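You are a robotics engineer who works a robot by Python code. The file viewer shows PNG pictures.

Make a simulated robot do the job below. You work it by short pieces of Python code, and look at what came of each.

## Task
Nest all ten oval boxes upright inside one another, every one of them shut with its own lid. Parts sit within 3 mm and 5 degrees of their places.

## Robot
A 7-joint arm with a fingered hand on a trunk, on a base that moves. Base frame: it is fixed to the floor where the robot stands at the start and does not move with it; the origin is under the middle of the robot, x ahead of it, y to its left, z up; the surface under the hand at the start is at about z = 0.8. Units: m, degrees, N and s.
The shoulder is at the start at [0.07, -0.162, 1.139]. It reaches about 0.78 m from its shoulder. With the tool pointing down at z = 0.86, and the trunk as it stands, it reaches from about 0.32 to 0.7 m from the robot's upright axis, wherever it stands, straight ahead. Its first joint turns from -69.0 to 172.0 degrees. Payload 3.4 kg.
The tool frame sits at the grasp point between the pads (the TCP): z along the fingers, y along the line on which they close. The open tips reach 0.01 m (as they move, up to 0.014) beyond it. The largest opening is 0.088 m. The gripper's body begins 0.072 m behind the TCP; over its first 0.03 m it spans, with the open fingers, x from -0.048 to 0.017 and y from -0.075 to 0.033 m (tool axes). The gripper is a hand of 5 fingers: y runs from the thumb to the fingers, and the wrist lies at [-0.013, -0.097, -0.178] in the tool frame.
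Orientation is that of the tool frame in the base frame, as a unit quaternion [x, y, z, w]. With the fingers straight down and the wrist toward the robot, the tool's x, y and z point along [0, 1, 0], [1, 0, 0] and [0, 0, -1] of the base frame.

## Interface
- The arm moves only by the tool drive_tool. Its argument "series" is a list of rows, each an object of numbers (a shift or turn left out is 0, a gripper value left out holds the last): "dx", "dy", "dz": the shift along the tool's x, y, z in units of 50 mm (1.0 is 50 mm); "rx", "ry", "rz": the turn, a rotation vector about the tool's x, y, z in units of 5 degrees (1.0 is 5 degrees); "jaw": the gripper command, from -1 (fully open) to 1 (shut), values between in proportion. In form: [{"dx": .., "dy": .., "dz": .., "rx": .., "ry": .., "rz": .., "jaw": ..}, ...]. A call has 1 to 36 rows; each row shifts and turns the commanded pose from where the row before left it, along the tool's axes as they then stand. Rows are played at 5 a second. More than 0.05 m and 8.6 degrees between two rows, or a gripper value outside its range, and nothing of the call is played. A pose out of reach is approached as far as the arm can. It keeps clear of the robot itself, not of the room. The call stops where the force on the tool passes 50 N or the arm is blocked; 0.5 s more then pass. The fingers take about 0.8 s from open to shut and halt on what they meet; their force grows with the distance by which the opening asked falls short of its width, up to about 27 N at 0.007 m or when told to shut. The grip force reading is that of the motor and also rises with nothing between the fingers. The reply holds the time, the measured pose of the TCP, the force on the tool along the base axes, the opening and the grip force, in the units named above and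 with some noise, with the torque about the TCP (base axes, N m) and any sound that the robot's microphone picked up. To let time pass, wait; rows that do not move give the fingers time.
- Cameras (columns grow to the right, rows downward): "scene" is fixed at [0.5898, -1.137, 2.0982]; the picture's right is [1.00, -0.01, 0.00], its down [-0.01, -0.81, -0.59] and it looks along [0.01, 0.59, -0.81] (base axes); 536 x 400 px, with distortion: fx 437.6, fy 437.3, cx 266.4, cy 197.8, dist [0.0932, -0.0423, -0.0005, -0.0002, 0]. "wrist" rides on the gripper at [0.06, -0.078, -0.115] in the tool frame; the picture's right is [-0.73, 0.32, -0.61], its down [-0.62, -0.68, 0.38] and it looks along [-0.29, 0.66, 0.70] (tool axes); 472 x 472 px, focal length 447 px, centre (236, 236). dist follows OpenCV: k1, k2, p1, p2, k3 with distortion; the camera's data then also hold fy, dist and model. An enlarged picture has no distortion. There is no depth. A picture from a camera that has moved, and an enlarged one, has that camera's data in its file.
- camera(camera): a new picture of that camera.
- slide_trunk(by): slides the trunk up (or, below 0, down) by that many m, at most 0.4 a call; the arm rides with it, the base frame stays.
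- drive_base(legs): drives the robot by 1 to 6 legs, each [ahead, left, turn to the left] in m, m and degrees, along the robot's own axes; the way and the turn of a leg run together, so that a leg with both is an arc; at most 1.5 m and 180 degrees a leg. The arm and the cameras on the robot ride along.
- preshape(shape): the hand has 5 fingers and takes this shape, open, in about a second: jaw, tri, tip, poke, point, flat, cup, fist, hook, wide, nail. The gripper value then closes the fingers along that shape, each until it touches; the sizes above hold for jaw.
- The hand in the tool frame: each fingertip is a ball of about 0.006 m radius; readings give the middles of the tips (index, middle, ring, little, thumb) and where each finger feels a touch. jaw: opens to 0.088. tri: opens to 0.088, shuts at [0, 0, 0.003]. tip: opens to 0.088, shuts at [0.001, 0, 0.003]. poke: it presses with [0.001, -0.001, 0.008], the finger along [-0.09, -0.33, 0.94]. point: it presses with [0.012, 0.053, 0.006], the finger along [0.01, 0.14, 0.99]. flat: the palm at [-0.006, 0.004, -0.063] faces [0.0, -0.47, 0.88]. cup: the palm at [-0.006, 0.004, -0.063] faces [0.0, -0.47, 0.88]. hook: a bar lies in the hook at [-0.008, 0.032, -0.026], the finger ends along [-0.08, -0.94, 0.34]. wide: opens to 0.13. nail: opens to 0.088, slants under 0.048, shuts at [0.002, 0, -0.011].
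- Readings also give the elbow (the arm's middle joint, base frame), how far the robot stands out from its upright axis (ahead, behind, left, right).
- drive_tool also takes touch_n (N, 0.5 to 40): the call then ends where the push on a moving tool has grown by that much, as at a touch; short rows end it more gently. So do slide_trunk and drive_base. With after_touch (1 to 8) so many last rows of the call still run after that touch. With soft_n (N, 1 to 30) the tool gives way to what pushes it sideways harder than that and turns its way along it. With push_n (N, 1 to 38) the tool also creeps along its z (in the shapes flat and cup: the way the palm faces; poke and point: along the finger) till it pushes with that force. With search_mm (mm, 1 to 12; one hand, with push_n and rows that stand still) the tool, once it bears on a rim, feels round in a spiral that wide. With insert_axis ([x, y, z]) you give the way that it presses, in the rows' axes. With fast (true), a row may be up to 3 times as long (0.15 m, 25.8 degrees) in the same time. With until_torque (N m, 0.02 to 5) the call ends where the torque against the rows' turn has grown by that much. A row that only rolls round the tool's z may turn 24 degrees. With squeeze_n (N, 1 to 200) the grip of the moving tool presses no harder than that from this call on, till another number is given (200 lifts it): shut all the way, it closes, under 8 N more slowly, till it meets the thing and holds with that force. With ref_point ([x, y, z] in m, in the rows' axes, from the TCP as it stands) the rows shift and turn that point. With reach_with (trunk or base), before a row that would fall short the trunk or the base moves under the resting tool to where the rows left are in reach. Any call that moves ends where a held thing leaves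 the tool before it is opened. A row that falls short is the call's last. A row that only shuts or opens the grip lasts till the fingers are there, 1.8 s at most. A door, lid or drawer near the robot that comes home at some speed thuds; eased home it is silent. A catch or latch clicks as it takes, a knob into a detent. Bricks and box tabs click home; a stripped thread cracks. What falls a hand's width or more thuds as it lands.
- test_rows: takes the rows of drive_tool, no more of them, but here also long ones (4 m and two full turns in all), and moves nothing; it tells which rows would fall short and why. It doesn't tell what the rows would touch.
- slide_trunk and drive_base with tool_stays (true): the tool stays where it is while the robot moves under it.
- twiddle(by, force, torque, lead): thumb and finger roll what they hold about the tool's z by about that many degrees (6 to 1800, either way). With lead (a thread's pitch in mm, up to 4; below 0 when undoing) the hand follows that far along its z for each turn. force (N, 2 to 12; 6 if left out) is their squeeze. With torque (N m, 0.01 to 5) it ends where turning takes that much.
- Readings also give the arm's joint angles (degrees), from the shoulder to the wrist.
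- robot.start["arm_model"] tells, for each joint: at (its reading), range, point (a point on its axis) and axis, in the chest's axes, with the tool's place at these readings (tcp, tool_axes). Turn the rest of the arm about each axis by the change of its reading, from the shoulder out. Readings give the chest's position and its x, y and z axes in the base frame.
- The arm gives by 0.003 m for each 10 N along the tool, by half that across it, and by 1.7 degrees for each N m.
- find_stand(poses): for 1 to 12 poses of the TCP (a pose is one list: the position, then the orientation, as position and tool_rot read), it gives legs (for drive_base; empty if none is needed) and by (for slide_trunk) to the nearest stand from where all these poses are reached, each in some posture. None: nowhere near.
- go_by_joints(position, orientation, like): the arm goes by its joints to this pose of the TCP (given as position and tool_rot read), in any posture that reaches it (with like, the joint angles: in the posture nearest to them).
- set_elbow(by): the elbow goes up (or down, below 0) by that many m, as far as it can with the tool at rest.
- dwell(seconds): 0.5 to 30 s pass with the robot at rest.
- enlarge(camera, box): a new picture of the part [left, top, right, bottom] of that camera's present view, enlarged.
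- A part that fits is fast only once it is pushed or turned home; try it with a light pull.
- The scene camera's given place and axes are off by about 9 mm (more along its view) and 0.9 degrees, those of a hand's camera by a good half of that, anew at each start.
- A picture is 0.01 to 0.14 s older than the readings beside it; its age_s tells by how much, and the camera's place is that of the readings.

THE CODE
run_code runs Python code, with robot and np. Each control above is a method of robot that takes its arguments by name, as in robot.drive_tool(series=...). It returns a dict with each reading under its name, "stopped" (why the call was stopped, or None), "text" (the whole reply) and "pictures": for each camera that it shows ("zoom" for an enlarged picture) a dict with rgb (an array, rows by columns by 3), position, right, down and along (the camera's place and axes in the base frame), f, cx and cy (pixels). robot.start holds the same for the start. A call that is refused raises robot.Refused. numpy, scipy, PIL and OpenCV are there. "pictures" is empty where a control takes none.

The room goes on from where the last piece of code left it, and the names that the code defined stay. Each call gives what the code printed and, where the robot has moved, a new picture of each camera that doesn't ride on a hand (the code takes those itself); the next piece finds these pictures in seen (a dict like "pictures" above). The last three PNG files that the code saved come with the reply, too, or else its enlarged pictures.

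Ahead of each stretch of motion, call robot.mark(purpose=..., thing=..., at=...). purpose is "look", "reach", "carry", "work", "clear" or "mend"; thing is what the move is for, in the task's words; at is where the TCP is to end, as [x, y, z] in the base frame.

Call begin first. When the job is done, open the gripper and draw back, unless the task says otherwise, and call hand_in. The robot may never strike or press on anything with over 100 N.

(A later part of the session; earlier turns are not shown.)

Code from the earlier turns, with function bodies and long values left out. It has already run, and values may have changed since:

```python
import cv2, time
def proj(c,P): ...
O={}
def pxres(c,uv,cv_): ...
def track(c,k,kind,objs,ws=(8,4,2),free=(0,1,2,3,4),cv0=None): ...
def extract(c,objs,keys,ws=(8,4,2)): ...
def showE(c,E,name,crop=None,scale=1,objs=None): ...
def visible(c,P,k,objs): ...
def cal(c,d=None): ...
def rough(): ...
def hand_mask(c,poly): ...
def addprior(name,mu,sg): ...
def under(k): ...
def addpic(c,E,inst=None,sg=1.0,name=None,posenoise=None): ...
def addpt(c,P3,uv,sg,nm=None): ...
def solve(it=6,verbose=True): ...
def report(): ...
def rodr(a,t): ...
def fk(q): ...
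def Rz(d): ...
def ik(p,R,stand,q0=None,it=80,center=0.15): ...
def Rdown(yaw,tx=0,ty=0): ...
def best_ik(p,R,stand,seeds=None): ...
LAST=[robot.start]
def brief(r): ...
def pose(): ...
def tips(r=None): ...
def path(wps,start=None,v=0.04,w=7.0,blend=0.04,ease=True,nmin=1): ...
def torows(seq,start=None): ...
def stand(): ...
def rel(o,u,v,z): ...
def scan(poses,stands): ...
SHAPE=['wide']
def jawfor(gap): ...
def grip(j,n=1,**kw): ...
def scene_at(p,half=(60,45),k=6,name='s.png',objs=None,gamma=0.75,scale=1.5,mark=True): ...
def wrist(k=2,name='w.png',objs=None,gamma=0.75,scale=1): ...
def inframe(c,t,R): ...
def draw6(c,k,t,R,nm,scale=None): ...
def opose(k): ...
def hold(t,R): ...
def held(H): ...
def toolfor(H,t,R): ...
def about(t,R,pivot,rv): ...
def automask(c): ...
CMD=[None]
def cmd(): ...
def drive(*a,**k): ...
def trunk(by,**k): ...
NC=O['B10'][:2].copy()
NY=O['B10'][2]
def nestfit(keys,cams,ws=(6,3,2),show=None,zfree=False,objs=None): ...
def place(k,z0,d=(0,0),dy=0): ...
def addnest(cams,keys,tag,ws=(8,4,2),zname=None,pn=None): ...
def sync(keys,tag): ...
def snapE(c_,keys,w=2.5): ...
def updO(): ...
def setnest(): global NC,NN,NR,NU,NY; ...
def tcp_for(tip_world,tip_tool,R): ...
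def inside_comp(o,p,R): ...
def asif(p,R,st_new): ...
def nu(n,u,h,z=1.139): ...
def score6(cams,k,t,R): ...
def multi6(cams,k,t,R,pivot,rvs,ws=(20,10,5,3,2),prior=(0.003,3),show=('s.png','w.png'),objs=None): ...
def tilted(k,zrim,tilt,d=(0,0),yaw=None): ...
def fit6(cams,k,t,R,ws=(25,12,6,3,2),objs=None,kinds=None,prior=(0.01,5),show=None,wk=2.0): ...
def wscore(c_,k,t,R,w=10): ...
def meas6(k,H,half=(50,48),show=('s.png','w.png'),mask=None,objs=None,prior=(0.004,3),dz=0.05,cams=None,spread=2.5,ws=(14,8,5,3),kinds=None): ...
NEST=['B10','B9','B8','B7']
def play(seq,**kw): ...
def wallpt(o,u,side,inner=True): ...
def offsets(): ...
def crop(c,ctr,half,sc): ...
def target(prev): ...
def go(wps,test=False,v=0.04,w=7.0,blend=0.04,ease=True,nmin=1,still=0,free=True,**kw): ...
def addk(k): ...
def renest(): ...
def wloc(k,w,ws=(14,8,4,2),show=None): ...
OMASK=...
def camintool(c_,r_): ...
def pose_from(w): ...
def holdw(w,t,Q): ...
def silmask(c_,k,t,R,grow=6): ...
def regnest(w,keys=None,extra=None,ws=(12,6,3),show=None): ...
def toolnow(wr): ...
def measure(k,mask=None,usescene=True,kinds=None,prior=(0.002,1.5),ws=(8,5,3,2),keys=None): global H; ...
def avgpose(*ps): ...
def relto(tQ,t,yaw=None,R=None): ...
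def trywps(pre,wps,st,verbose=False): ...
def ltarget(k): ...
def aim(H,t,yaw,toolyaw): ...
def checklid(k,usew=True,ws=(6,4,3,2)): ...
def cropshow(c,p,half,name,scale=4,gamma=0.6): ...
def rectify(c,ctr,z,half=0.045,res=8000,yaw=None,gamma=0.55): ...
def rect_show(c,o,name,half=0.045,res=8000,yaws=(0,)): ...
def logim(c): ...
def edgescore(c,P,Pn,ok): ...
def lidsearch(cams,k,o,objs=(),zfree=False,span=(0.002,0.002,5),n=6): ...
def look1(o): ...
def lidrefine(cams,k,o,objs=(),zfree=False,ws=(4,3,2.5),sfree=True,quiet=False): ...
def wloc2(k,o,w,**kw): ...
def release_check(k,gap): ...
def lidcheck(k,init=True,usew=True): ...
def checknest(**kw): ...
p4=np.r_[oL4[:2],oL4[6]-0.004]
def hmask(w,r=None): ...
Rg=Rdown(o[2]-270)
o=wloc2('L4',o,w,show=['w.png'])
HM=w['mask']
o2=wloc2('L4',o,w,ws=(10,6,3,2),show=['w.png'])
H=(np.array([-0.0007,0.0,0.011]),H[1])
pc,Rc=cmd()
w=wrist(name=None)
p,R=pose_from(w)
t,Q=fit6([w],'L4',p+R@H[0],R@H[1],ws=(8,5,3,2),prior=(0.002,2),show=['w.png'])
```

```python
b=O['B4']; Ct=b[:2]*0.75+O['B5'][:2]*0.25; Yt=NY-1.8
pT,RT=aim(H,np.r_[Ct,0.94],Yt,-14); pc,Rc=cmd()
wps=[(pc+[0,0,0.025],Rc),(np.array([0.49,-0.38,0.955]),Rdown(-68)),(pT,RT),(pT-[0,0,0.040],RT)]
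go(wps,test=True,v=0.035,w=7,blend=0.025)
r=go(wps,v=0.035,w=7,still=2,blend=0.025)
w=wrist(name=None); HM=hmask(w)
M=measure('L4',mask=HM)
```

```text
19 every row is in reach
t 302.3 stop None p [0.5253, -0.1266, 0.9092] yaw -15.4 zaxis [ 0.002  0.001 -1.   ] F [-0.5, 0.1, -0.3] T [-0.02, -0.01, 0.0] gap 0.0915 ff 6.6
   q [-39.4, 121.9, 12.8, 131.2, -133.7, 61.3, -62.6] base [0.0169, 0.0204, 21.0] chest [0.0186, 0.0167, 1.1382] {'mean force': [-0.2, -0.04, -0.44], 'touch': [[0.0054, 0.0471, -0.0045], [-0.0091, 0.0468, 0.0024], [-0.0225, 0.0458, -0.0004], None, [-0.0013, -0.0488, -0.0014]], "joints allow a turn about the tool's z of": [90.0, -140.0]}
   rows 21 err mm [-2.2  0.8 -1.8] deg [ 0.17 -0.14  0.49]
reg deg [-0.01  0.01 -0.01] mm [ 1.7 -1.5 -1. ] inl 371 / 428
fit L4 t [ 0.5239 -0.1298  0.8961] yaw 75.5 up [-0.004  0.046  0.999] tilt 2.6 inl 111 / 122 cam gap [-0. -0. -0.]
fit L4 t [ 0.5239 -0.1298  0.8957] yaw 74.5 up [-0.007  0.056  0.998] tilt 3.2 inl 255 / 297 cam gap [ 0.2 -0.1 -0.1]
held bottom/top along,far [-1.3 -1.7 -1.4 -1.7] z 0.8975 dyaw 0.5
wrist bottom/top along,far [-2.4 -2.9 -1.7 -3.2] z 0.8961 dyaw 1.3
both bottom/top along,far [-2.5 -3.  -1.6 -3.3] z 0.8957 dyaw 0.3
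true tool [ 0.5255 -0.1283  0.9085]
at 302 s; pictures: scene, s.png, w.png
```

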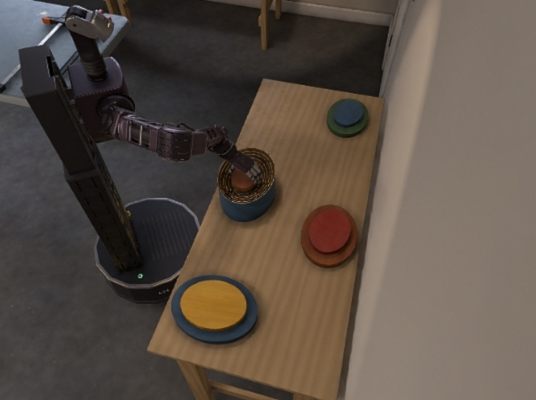

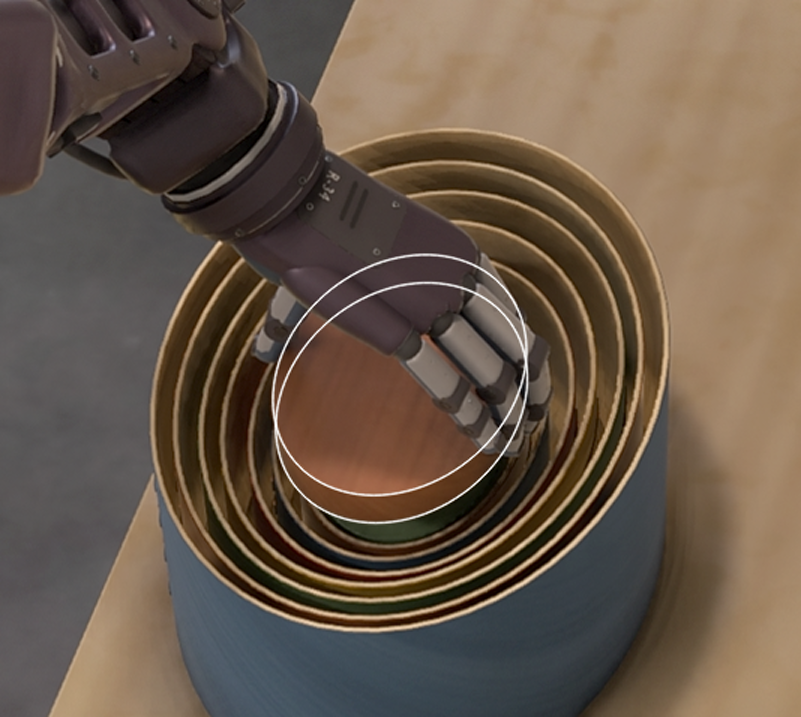

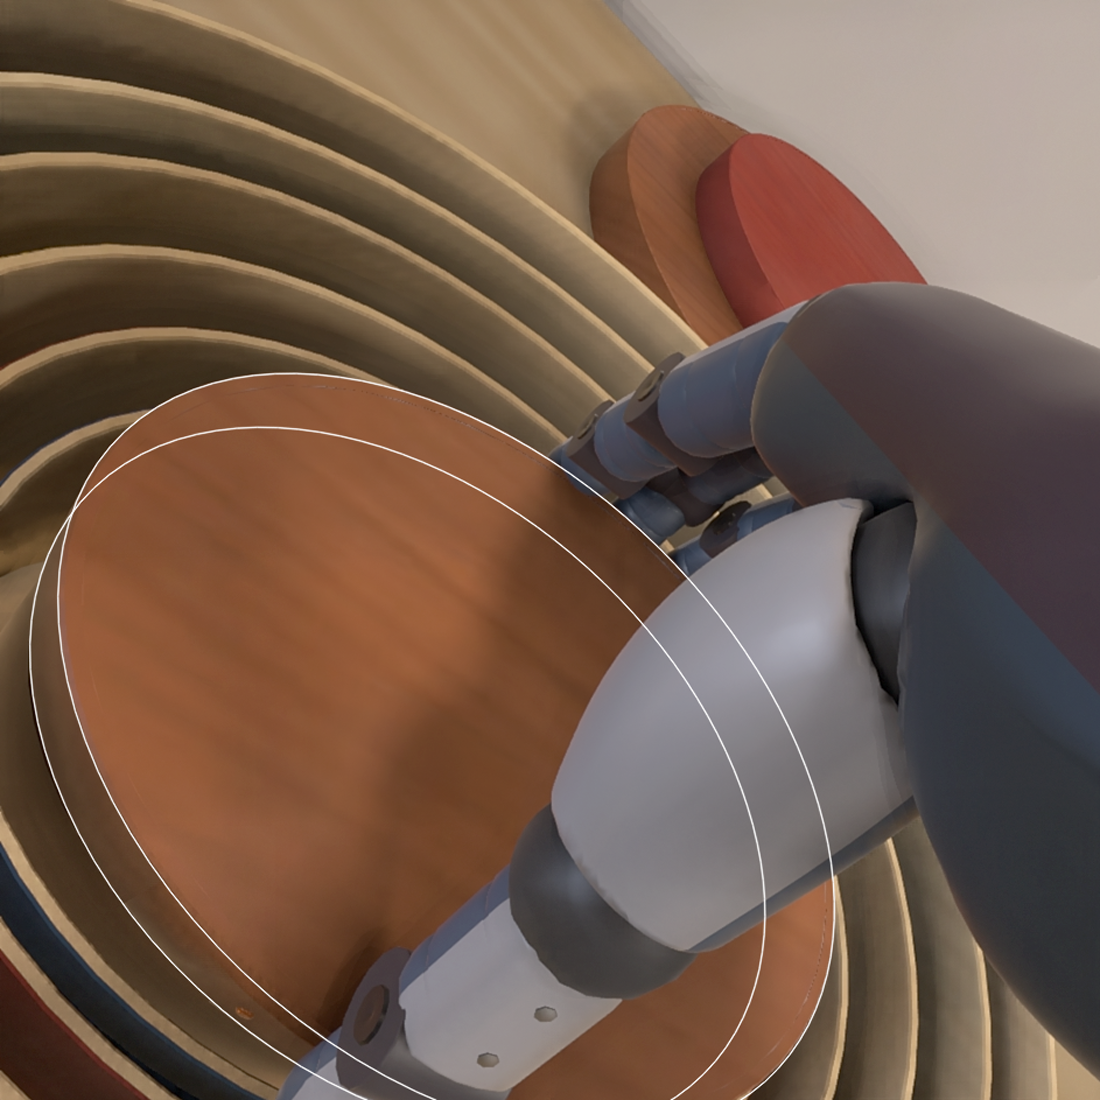

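```python
t0=avgpose(M[1],M[2],M[2]); pt,Rt_=M[3]
H=(Rt_.T@(t0[0]-pt),Rt_.T@t0[1]); print(H[0])
pT,RT=relto(t0,np.r_[Ct,t0[0][2]-(0.9085-0.8962)])
r=go([(pT,RT)],v=0.012,w=3,still=2)
M=measure('L4',mask=HM)
```

```text
[-0.00187724 -0.0011765   0.01264925]
t 303.6 stop None p [0.5281, -0.1257, 0.898] yaw -16.5 zaxis [-0.011  0.054 -0.998] F [0.3, 0.3, -0.6] T [0.01, -0.01, -0.03] gap 0.093 ff 6.7
   q [-41.6, 120.4, 13.4, 129.3, -134.8, 58.7, -61.6] base [0.0169, 0.0204, 21.0] chest [0.0187, 0.0167, 1.1382] {'mean force': [0.53, 0.3, -0.24], 'touch': [[0.0053, 0.0477, -0.0041], [-0.0093, 0.0482, 0.002], [-0.0217, 0.0462, 0.0], None, [0.0003, -0.0477, -0.0008]], "joints allow a turn about the tool's z of": [110.0, -140.0]}
   rows 6 err mm [-1.5  0.2  0.4] deg [ 0.1   0.34 -0.29]
reg deg [-0.01  0.09 -0.05] mm [ 0.6 -2.  -0.8] inl 372 / 452
fit L4 t [ 0.5283 -0.1273  0.8841] yaw 73.8 up [-0.01  -0.031  0.999] tilt 1.8 inl 111 / 123 cam gap [0. 0. 0.]
fit L4 t [ 0.5281 -0.1271  0.8844] yaw 73.9 up [-0.01  -0.033  0.999] tilt 2.0 inl 253 / 285 cam gap [ 0.2 -0.1 -0.1]
held bottom/top along,far [ 0.2 -0.3  0.3 -0.2] z 0.8838 dyaw -0.4
wrist bottom/top along,far [1.1 0.8 0.5 0.7] z 0.8841 dyaw -0.4
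both bottom/top along,far [1.2 0.5 0.6 0.5] z 0.8844 dyaw -0.3
true tool [ 0.5289 -0.1271  0.8965]
at 304 s; pictures: scene, s.png, w.png
```

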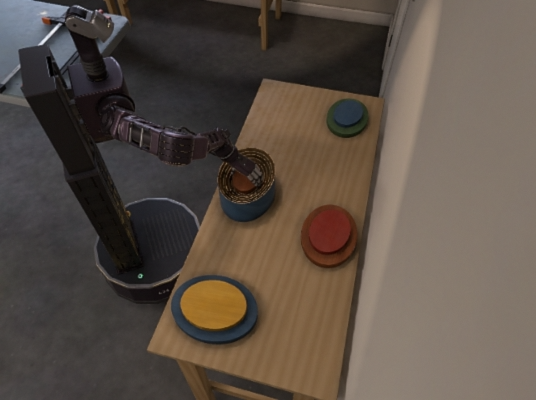

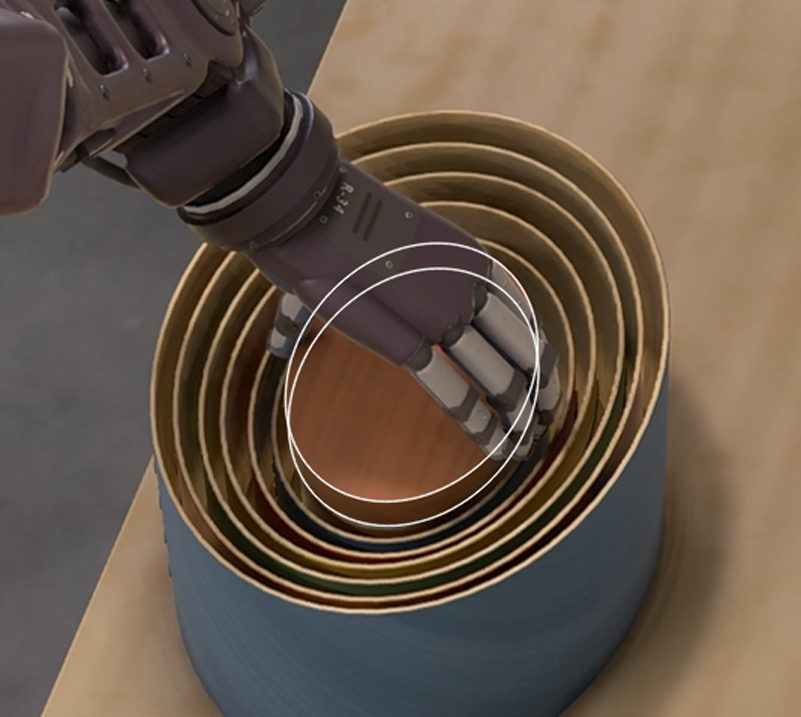

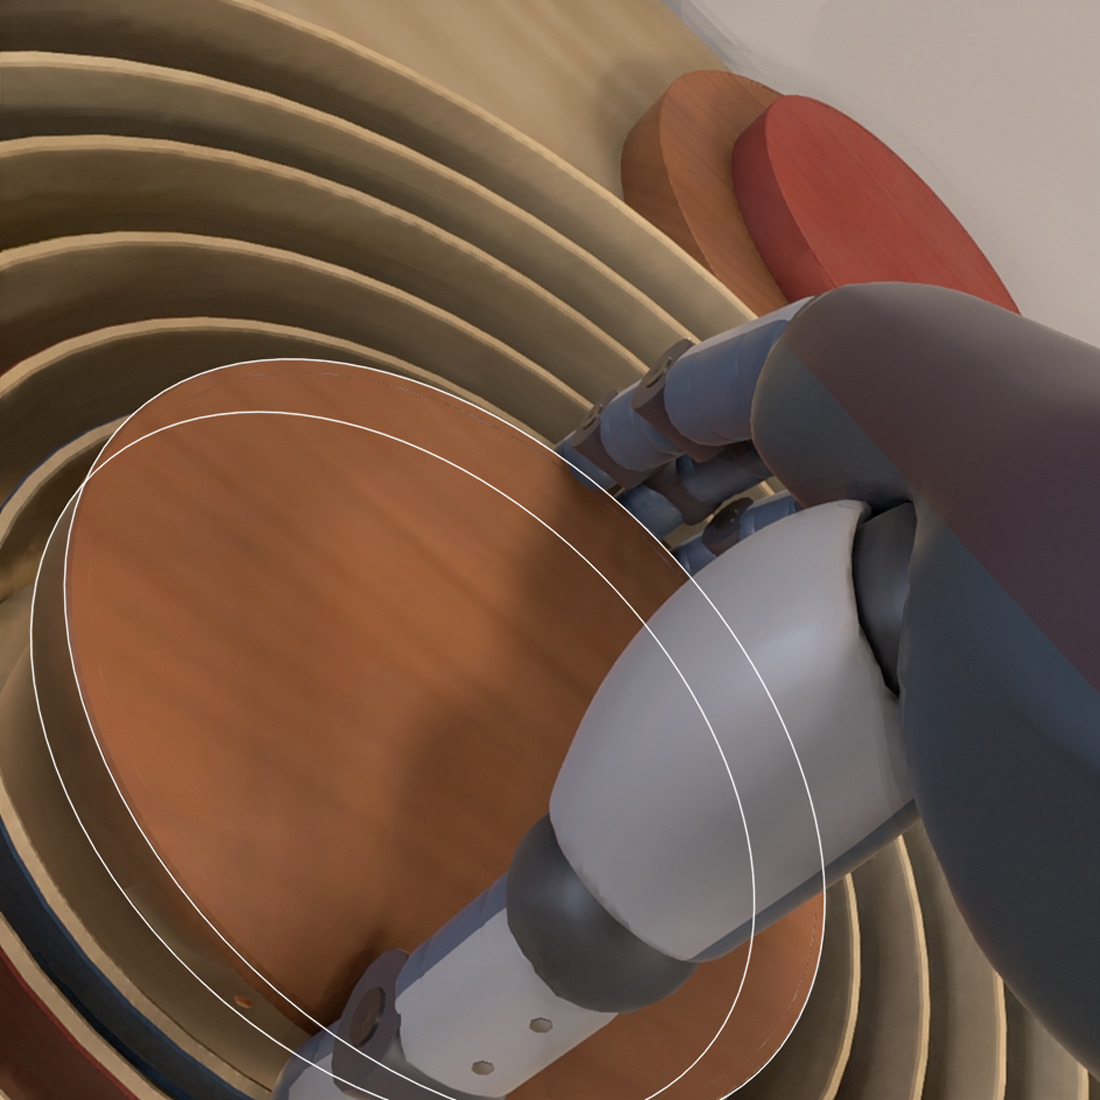

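```python
robot.mark(purpose='clear',thing='orange lid 4',at=[0.53,-0.13,0.96])
cams=release_check('L4',0.102)
```

```text
t 305.0 stop None p [0.5281, -0.1258, 0.8982] yaw -16.5 zaxis [-0.008  0.054 -0.999] F [-0.4, 0.0, 0.2] T [0.03, 0.01, 0.01] gap 0.1029 ff 0.0
   q [-41.6, 120.4, 13.4, 129.3, -134.8, 58.7, -61.6] base [0.0168, 0.0204, 21.0] chest [0.0186, 0.0166, 1.1382] {'mean force': [-0.1, 0.16, -0.05], "joints allow a turn about the tool's z of": [110.0, -140.0]}
   tips [[0.005, 0.0566, -0.002], [-0.0091, 0.0578, -0.001], [-0.0228, 0.0572, -0.0031], [-0.0362, 0.0531, -0.0201], [-0.0002, -0.0576, -0.0022]]
reg deg [ 0.    0.07 -0.07] mm [ 0.6 -1.8 -0.5] inl 497 / 571
L4 score 93.9/287 along -0.2 far -1.0 yaw -3.0 ztop 0.8792
L4 score 93.9/287 along -0.2 far -1.0 yaw -3.0 ztop 0.8792
L4 score 93.9/287 along -0.2 far -1.0 yaw -3.0 ztop 0.8792
L4 along 0.0 far -1.1 yaw -3.3 ztop 0.8791 ds -0.23 inl 254 / 277
L4 along 0.0 far -1.1 yaw -3.2 ztop 0.8792 ds -0.23 inl 252 / 275
vs box: along -0.2 far -0.4 yaw -0.9
at 305 s; pictures: scene, s.png, w.png
```

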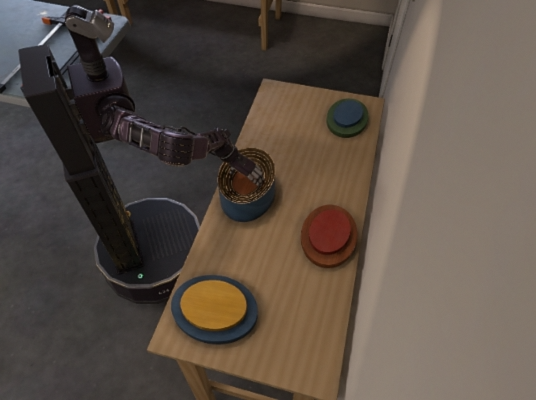

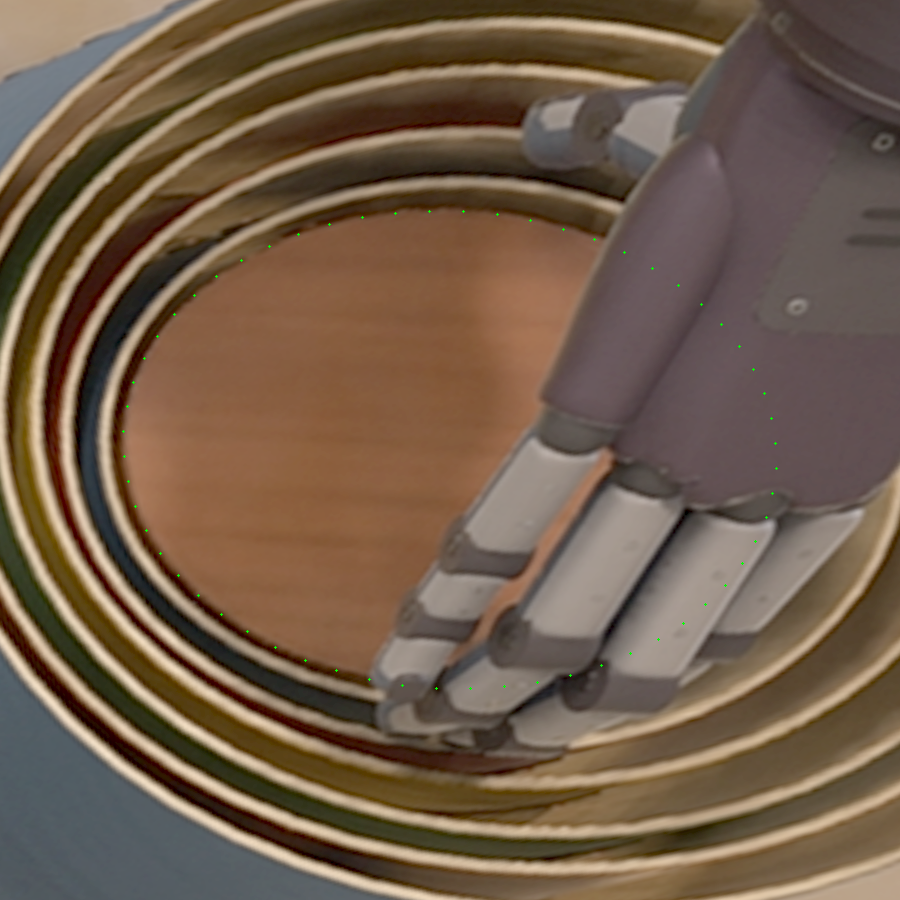

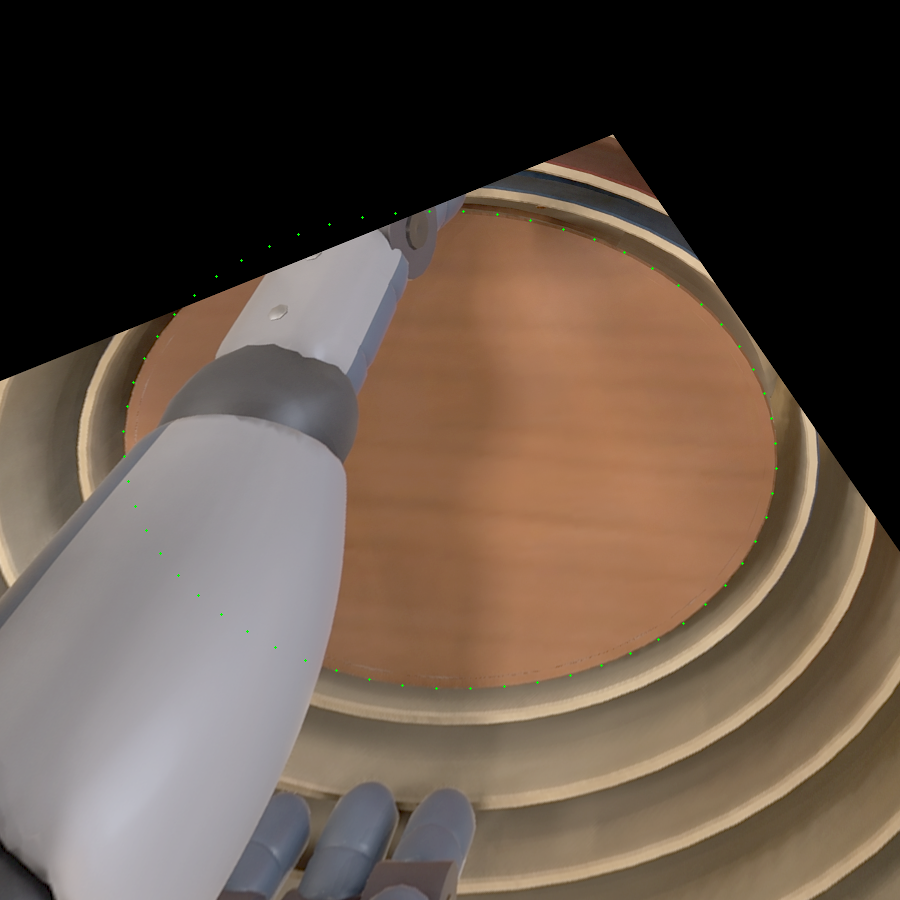

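```python
NEST[:]=[k for k in NEST if k not in('L3','B4')]+['L4']
oL5=O['L5']; p5=np.r_[oL5[:2],oL5[6]-0.012]; R5=Rdown(oL5[2]-90); pc,Rc=cmd()
for st in [(0.28,0.40,28),(0.29,0.43,25),(0.29,0.44,15)]:
    print(st,trywps([(pc+[0,0,0.06],Rc)],[(p5+[0,0,0.12],R5),(p5,R5),(p5+[0,0,0.12],R5)],np.array(st)))
```

```text
(0.28, 0.4, 28) (10, 'every row is in reach')
(0.29, 0.43, 25) (10, 'every row is in reach')
(0.29, 0.44, 15) (10, 'would fall short: row 7 (row 7: joint 1, 2 at its end (1 is at the shoulder); short by 0.012 m and 0.0 degrees; another posture of the arm reaches the last pose; with reach_with the robot looks for a place from which the rows are ')
at 305 s; pictures: scene
```

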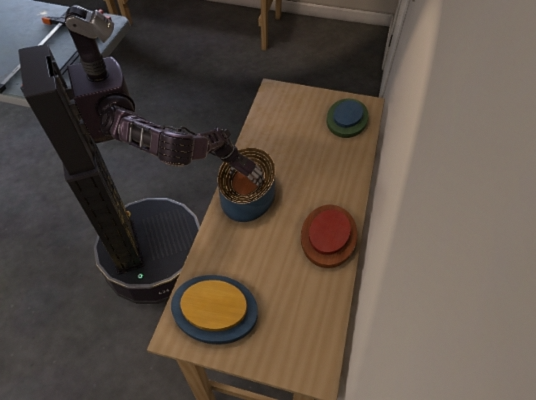

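```python
stC=np.array([0.28,0.41,28.])
p1,R1=asif(p5+[0,0,0.115],R5,stC)
r=go([(pc+[0,0,0.05],Rc),(p1,R1,-1)],v=0.04)
robot.mark(purpose='reach',thing='blue lid 5',at=[float(x) for x in p5])
r=drive(*stC)
c=checknest()
r=go([(np.r_[oL5[:2],oL5[6]+0.004],R5)],v=0.03,still=2); print(r['fingertips'])
w=wrist(name=None); w['mask']=hmask(w); o=wloc('L5',w,show=['w.png']); print(o); o8=wloc('L8',w)
c2=scene_at(p5,half=(35,30),name='s.png',scale=2.2)
```

```text
t 307.9 stop None p [0.6611, -0.2044, 0.9422] yaw -34.7 zaxis [ 0.    -0.004 -1.   ] F [0.6, -0.6, -0.3] T [0.01, 0.01, 0.02] gap 0.1297 ff 0.1
   q [-46.0, 129.5, 15.6, 92.8, -106.4, 51.8, -80.7] base [0.0169, 0.0204, 21.0] chest [0.019, 0.0166, 1.1382] {"joints allow a turn about the tool's z of": [60.0, -40.0]}
   rows 8 err mm [-0.3  0.5 -1.3] deg [-0.26 -0.    0.39]
t 310.8 stop None p [0.9386, 0.2647, 0.9439] yaw -27.8 zaxis [ 0.004 -0.002 -1.   ] F [-0.2, -0.4, 0.0] T [0.02, 0.03, 0.03] gap 0.1297 ff 0.1
   q [-45.9, 129.4, 15.5, 92.9, -106.5, 51.8, -80.8] base [0.2748, 0.4103, 27.9] chest [0.2734, 0.4066, 1.1385] 
[361, 360, 361, 361, 361, 361] L4 along 0.3 far -1.5 mm yaw -2.4 ztop 0.8792 inl 181 / 181
B10 abs -0.0 0.0 yaw -0.0
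B9 abs -1.3 -0.6 yaw -0.3  rel -1.2 -0.7 |1.4| yaw -0.3
B8 abs -0.0 0.1 yaw -3.1  rel 1.3 0.8 |1.5| yaw -2.9
B7 abs 0.4 -1.8 yaw -2.8  rel 0.5 -1.9 |2.0| yaw 0.3
B6 abs -0.3 -0.6 yaw -2.2  rel -0.8 1.2 |1.4| yaw 0.6
B5 abs 0.4 -1.7 yaw -0.9  rel 0.8 -1.1 |1.3| yaw 1.3
L4 abs 0.3 -1.5 yaw -2.4  rel -0.2 0.2 |0.3| yaw -1.4
t 312.4 stop None p [0.946, 0.2741, 0.8435] yaw -27.8 zaxis [ 0.002 -0.003 -1.   ] F [0.4, -0.5, -0.4] T [0.01, -0.01, -0.01] gap 0.1297 ff 0.0
   q [-64.8, 133.0, 18.2, 86.1, -115.7, 43.1, -67.3] base [0.2748, 0.4103, 27.9] chest [0.2759, 0.4076, 1.1388] {'mean force': [0.32, -0.12, -0.75], "joints allow a turn about the tool's z of": [20.0, -80.0]}
   rows 8 err mm [ 0.8  4.5 -1. ] deg [-0.2  -0.12  0.18]
[[0.0052, 0.0696, -0.0123], [-0.0088, 0.0712, -0.0102], [-0.0229, 0.072, -0.0144], [-0.0387, 0.0655, -0.0311], [0.0001, -0.0712, -0.0122]]
fit L5 t [0.9469 0.27   0.8232] yaw 62.0 up [ 0.005 -0.004  1.   ] tilt 0.3 inl 80 / 105 cam gap [0. 0. 0.]
[9.46903399e-01 2.69969319e-01 6.19614027e+01 7.77410078e-02
 5.76913731e-02 8.23168829e-01 8.41412234e-01]
fit L8 t [0.9466 0.2706 0.8008] yaw 71.1 up [-0. -0.  1.] tilt 0.0 inl 46 / 47 cam gap [0. 0. 0.]
at 312 s; pictures: scene, w.png, s.png
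```

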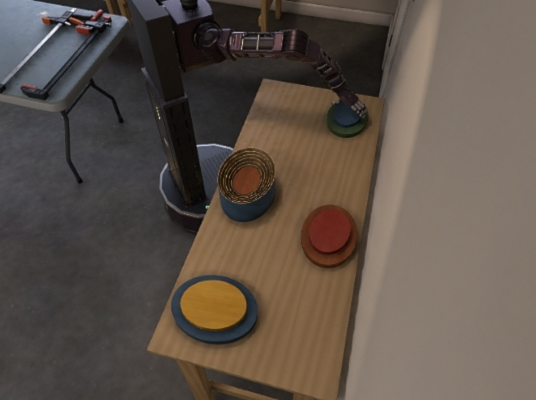

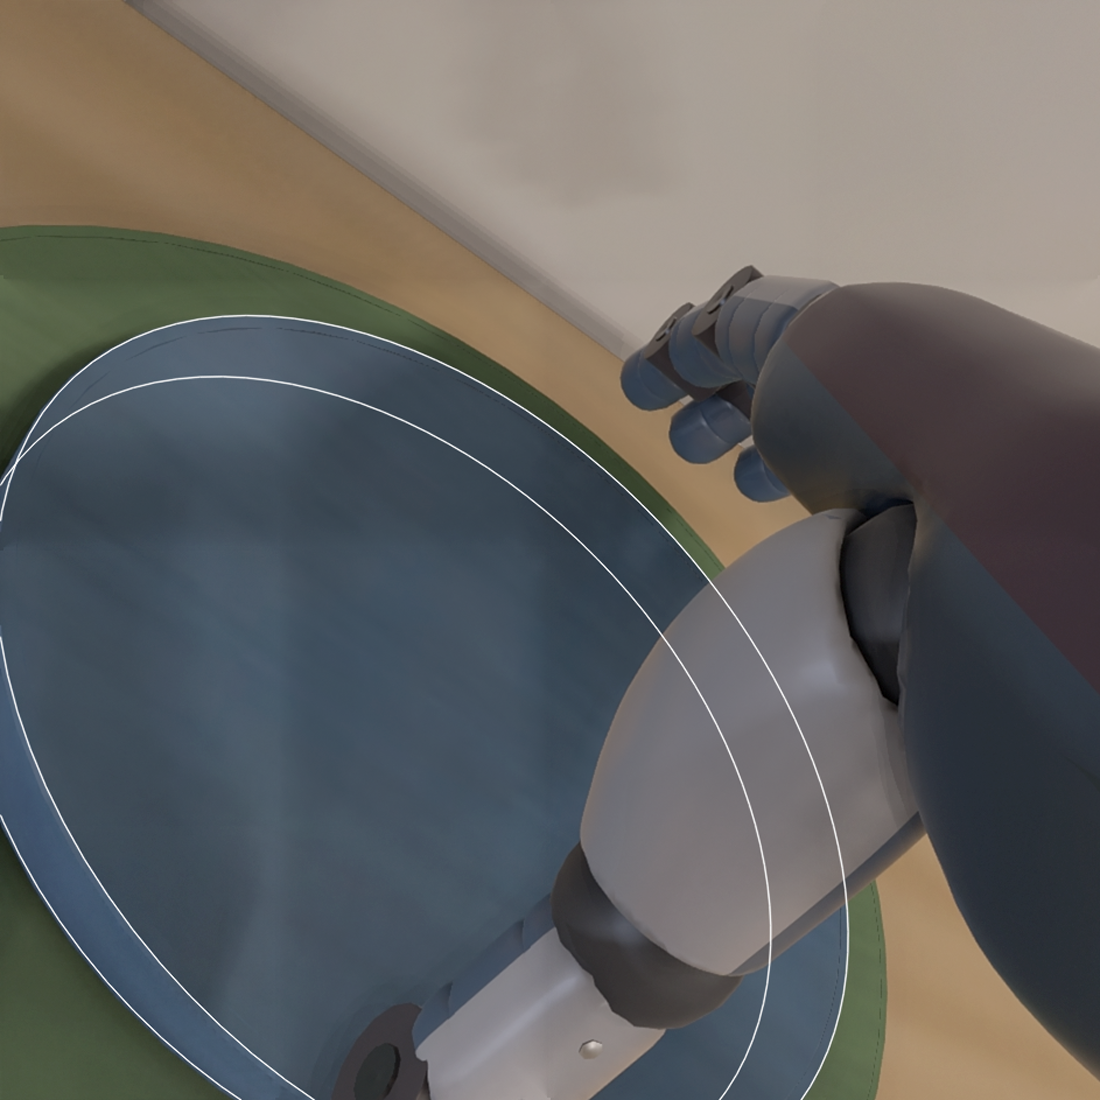

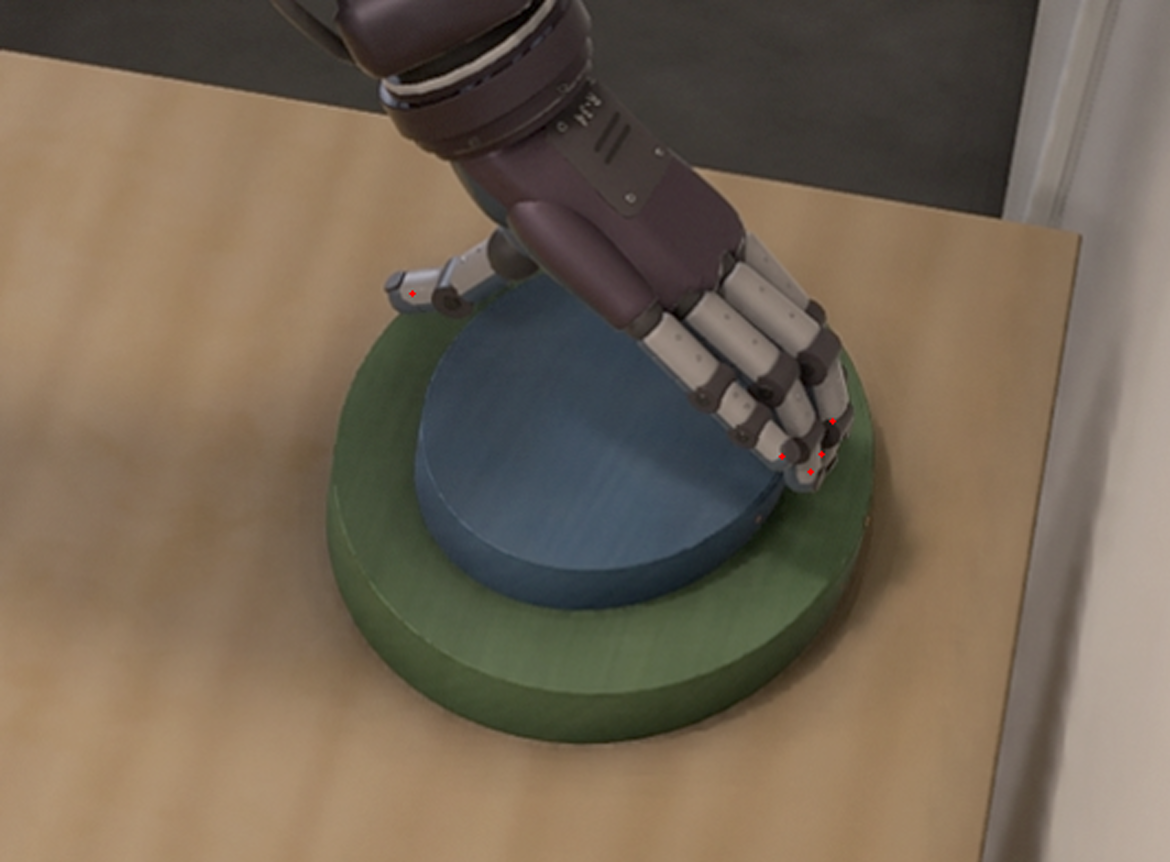

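```python
Rg=Rdown(o[2]-90,3,0)
pg=np.r_[o[:2]+Rg[:2,0]*0.002,o[6]-0.0115]
r=go([(pg+[0,0,0.006],Rg,jawfor(0.128)),(pg,Rg,jawfor(0.124))],v=0.008,still=2)
print(r['fingertips'])
p,R=pose(); print('off',np.round(R.T@(np.r_[o[:2],o[6]]-p)*1e3,1))
grip(1,n=3,squeeze_n=6)
w=wrist(name=None); w['mask']=hmask(w); HM=w['mask']
o2=wloc2('L5',o,w,ws=(10,6,3,2),show=['w.png']); print(o2)
H=holdw(w,np.r_[o2[:2],o2[5]],Rz(o2[2])); print(H[0])
c2=scene_at(p5,half=(35,30),name='s.png',scale=2.2)
```

```text
t 313.9 stop None p [0.9484, 0.2725, 0.8297] yaw -28.0 zaxis [-0.049  0.027 -0.998] F [-0.7, -0.2, 0.2] T [0.0, -0.01, 0.02] gap 0.1243 ff 0.0
   q [-66.3, 136.8, 13.4, 81.5, -106.2, 36.1, -71.7] base [0.2748, 0.4103, 27.9] chest [0.2753, 0.4074, 1.1382] {'mean force': [-0.52, 0.11, -0.28], "joints allow a turn about the tool's z of": [10.0, -60.0]}
   rows 6 err mm [ 0.6  0.8 -0.2] deg [0.12 0.14 0.04]
[[0.0041, 0.0672, -0.01], [-0.0094, 0.0687, -0.0078], [-0.0226, 0.0683, -0.0124], [-0.0369, 0.0622, -0.0276], [0.0, -0.0681, -0.0095]]
off [ -2.9  -0.8 -11.7]
t 315.3 stop None p [0.9472, 0.2717, 0.8315] yaw -28.1 zaxis [-0.053  0.026 -0.998] F [-0.4, 0.1, 2.3] T [0.09, 0.09, -0.02] gap 0.1134 ff 6.0
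   q [-66.2, 136.7, 13.5, 81.4, -105.7, 36.1, -72.3] base [0.2748, 0.4103, 27.9] chest [0.2749, 0.4075, 1.1382] {'mean force': [-0.38, 0.08, 1.22], 'touch': [[0.0048, 0.0569, -0.0141], [-0.0094, 0.0581, -0.0035], [-0.023, 0.0562, -0.0092], None, [0.0003, -0.0581, -0.0074]], "joints allow a turn about the tool's z of": [10.0, -60.0]}
   tips [[0.0049, 0.0637, -0.0055], [-0.0088, 0.0617, -0.0044], [-0.0231, 0.0604, -0.0048], [-0.0358, 0.0542, -0.0208], [0.0013, -0.0618, -0.0061]]
fit L5t t [0.9452 0.2682 0.8231] yaw 61.9 up [ 0.006 -0.003  1.   ] tilt 0.4 inl 78 / 99 cam gap [-0. -0. -0.]
[9.45167182e-01 2.68224444e-01 6.19162630e+01 7.77410078e-02
 5.76913731e-02 8.23098145e-01 8.41341550e-01]
[-0.00365573  0.00081927  0.00776189]
at 315 s; pictures: scene, w.png, s.png
```

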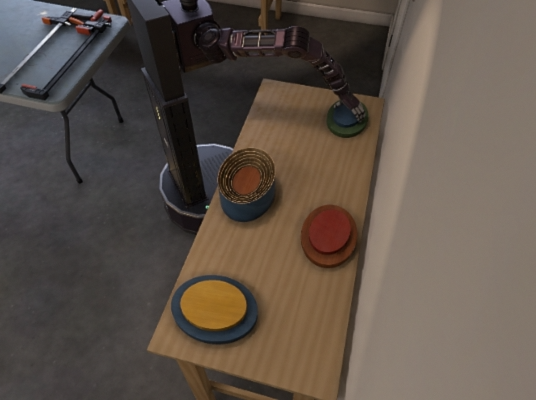

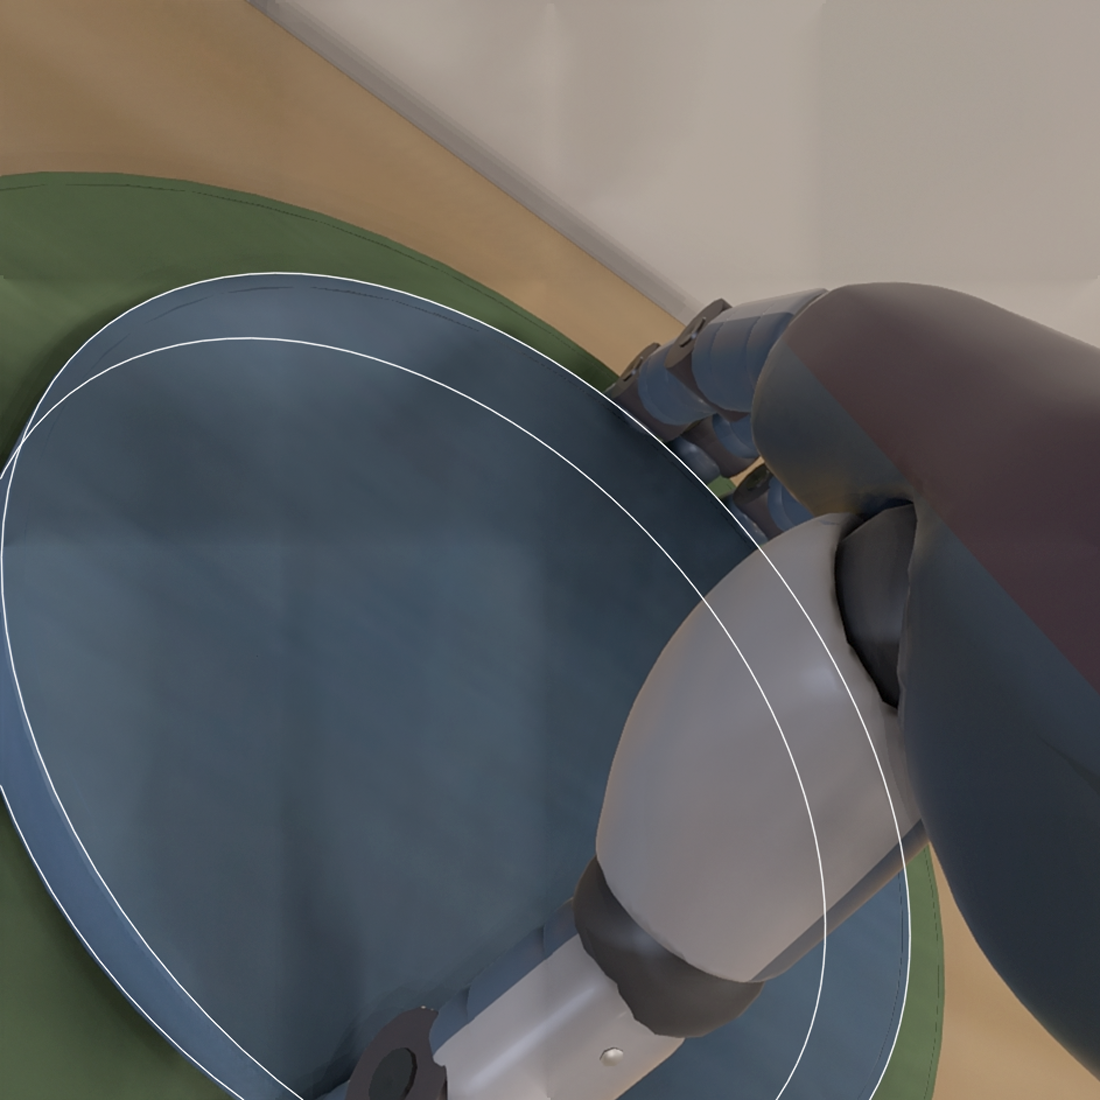

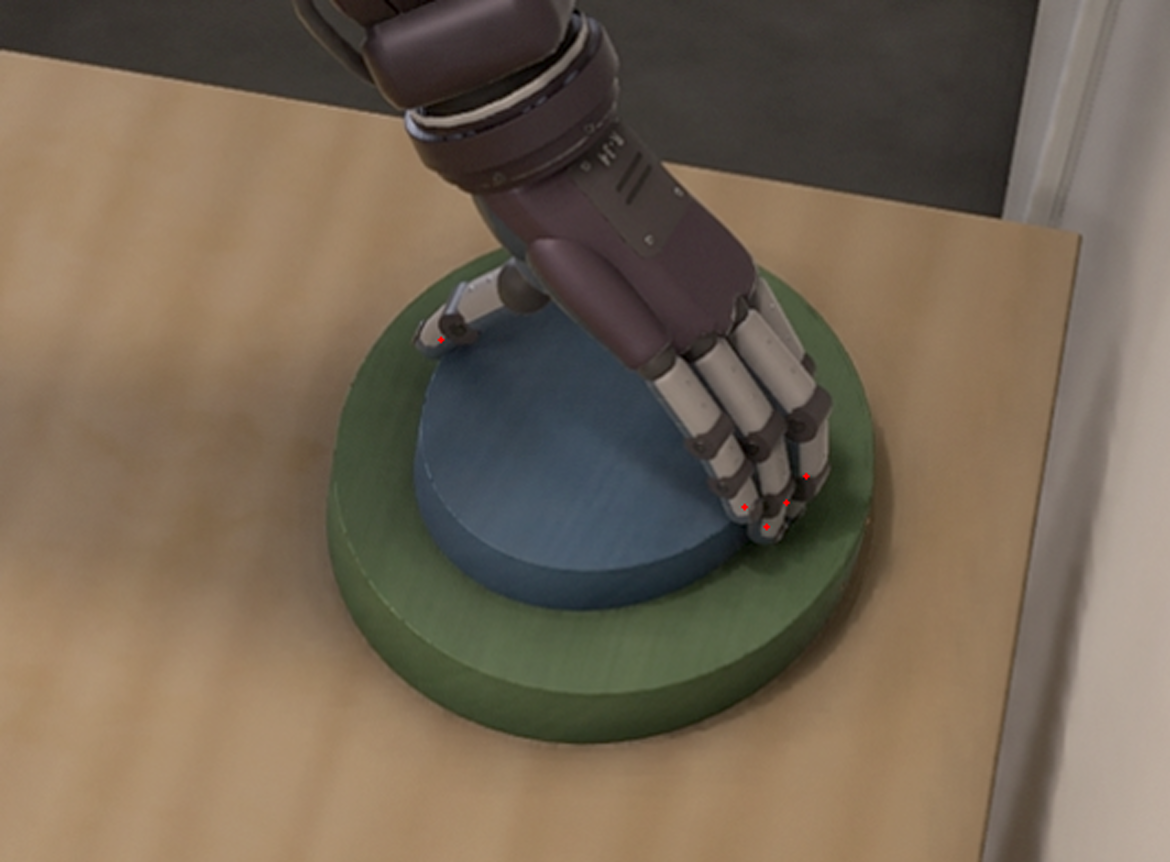

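```python
robot.mark(purpose='carry',thing='blue lid 5',at=[float(NC[0]),float(NC[1]),0.9])
CMD[0]=(pg,Rg)
r=go([(pg+[0,0,0.009],Rg)],v=0.003,still=3)
print(r['fingertips'])
w=wrist(name=None); w['mask']=HM
c2=scene_at(p5,half=(35,30),name=None)
p,R=pose_from(w); t,Q=fit6([c2,w],'L5',p+R@H[0],R@H[1],ws=(12,8,5,3,2),prior=(0.003,3),show=['s.png','w.png']); print(holdw(w,t,Q)[0])
```

```text
t 317.6 stop None p [0.9493, 0.2725, 0.8421] yaw -28.1 zaxis [-0.055  0.03  -0.998] F [1.1, -0.7, 6.4] T [0.18, 0.29, 0.02] gap 0.0993 ff 5.6
   q [-64.3, 136.3, 13.2, 81.9, -103.9, 36.7, -74.5] base [0.2748, 0.4103, 27.9] chest [0.2755, 0.4084, 1.1374] {'mean force': [1.22, -0.45, 4.42], 'touch': [[0.0036, 0.0498, -0.0045], [-0.0093, 0.0505, 0.0006], None, None, [0.0, -0.0552, 0.003]], "joints allow a turn about the tool's z of": [10.0, -60.0]}
   rows 9 err mm [1.5 0.8 3.2] deg [ 0.3   0.52 -0.05]
[[0.0037, 0.0531, -0.001], [-0.0086, 0.0551, 0.0012], [-0.0233, 0.0571, -0.0043], [-0.0358, 0.0474, -0.0153], [-0.0001, -0.0553, -0.0011]]
fit L5 t [0.9404 0.2665 0.8341] yaw 54.2 up [-0.046 -0.043  0.998] tilt 3.6 inl 196 / 233 cam gap [ 0.1 -0.  -0. ]
[-0.00692551 -0.00457063  0.00709479]
at 318 s; pictures: scene, s.png, w.png
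```

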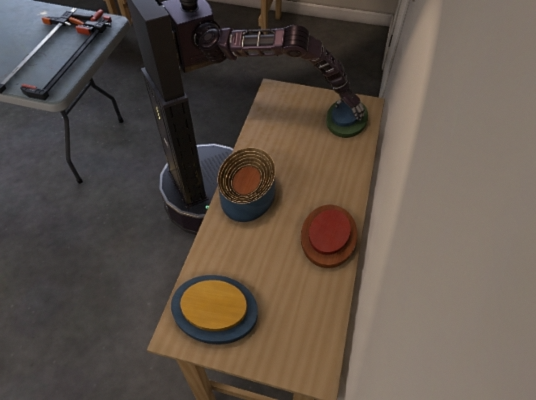

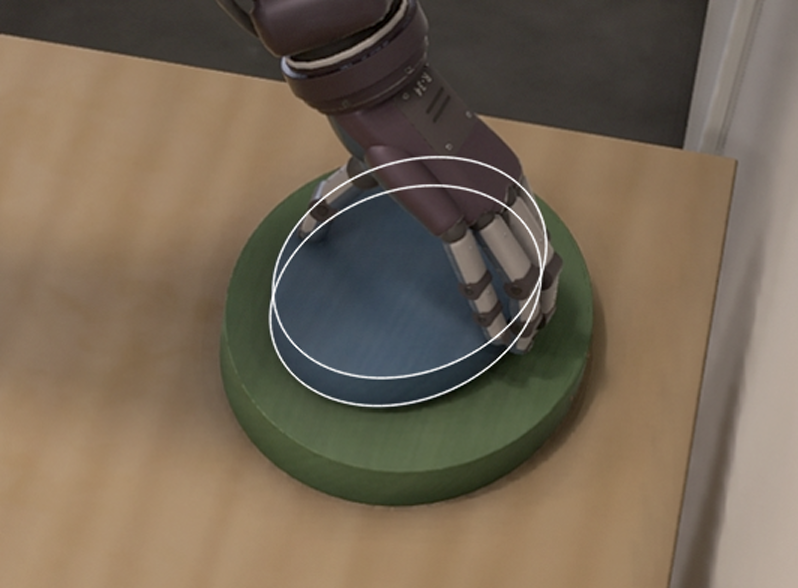

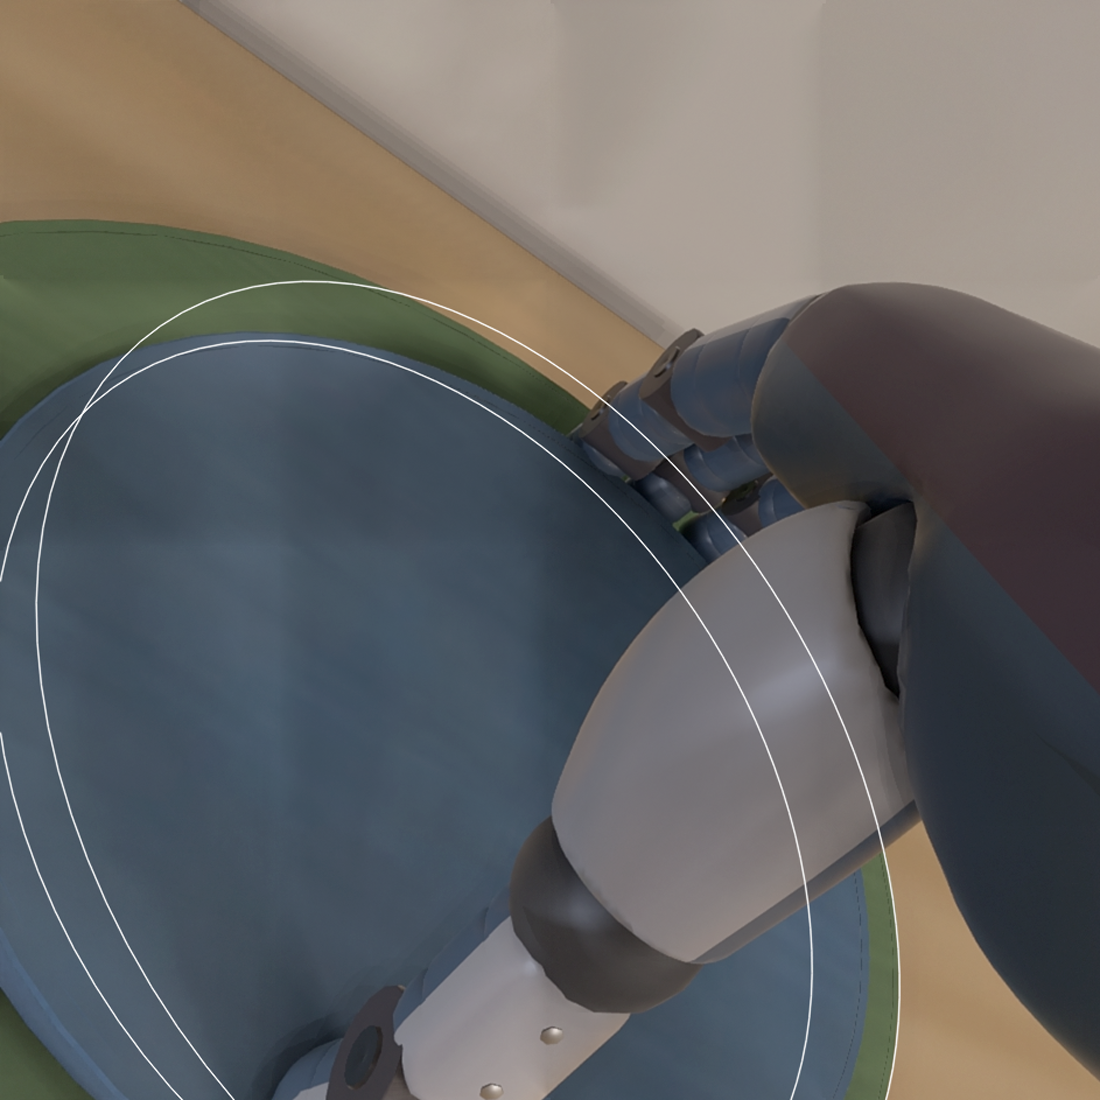

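```python
robot.mark(purpose='mend',thing='blue lid 5',at=[0.949,0.272,0.842])
grip(jawfor(0.122),n=1); CMD[0]=None
w=wrist(name=None); w['mask']=hmask(w); c2=scene_at(p5,half=(35,30),name=None)
t,Q=fit6([c2,w],'L5',np.r_[0.941,0.270,0.8223],Rz(60),ws=(20,12,8,5,3,2),prior=(0.005,3),show=['s.png','w.png'])
```

```text
t 319.2 stop None p [0.9495, 0.2723, 0.842] yaw -27.8 zaxis [-0.058  0.03  -0.998] F [0.3, -0.3, -0.1] T [0.01, 0.0, 0.01] gap 0.1223 ff 0.1
   q [-64.2, 136.3, 13.2, 81.9, -103.8, 36.7, -74.7] base [0.2748, 0.4103, 27.9] chest [0.2746, 0.4076, 1.1373] {'mean force': [0.04, -0.3, 1.41], "joints allow a turn about the tool's z of": [10.0, -60.0]}
   tips [[0.0057, 0.0665, -0.009], [-0.0087, 0.0678, -0.008], [-0.0232, 0.0676, -0.0116], [-0.0382, 0.0613, -0.028], [-0.0002, -0.0671, -0.0092]]
fit L5 t [0.9348 0.2726 0.8237] yaw 62.6 up [-0.015 -0.006  1.   ] tilt 0.9 inl 230 / 265 cam gap [-0.  -0.1 -0.1]
at 319 s; pictures: scene, s.png, w.png
```

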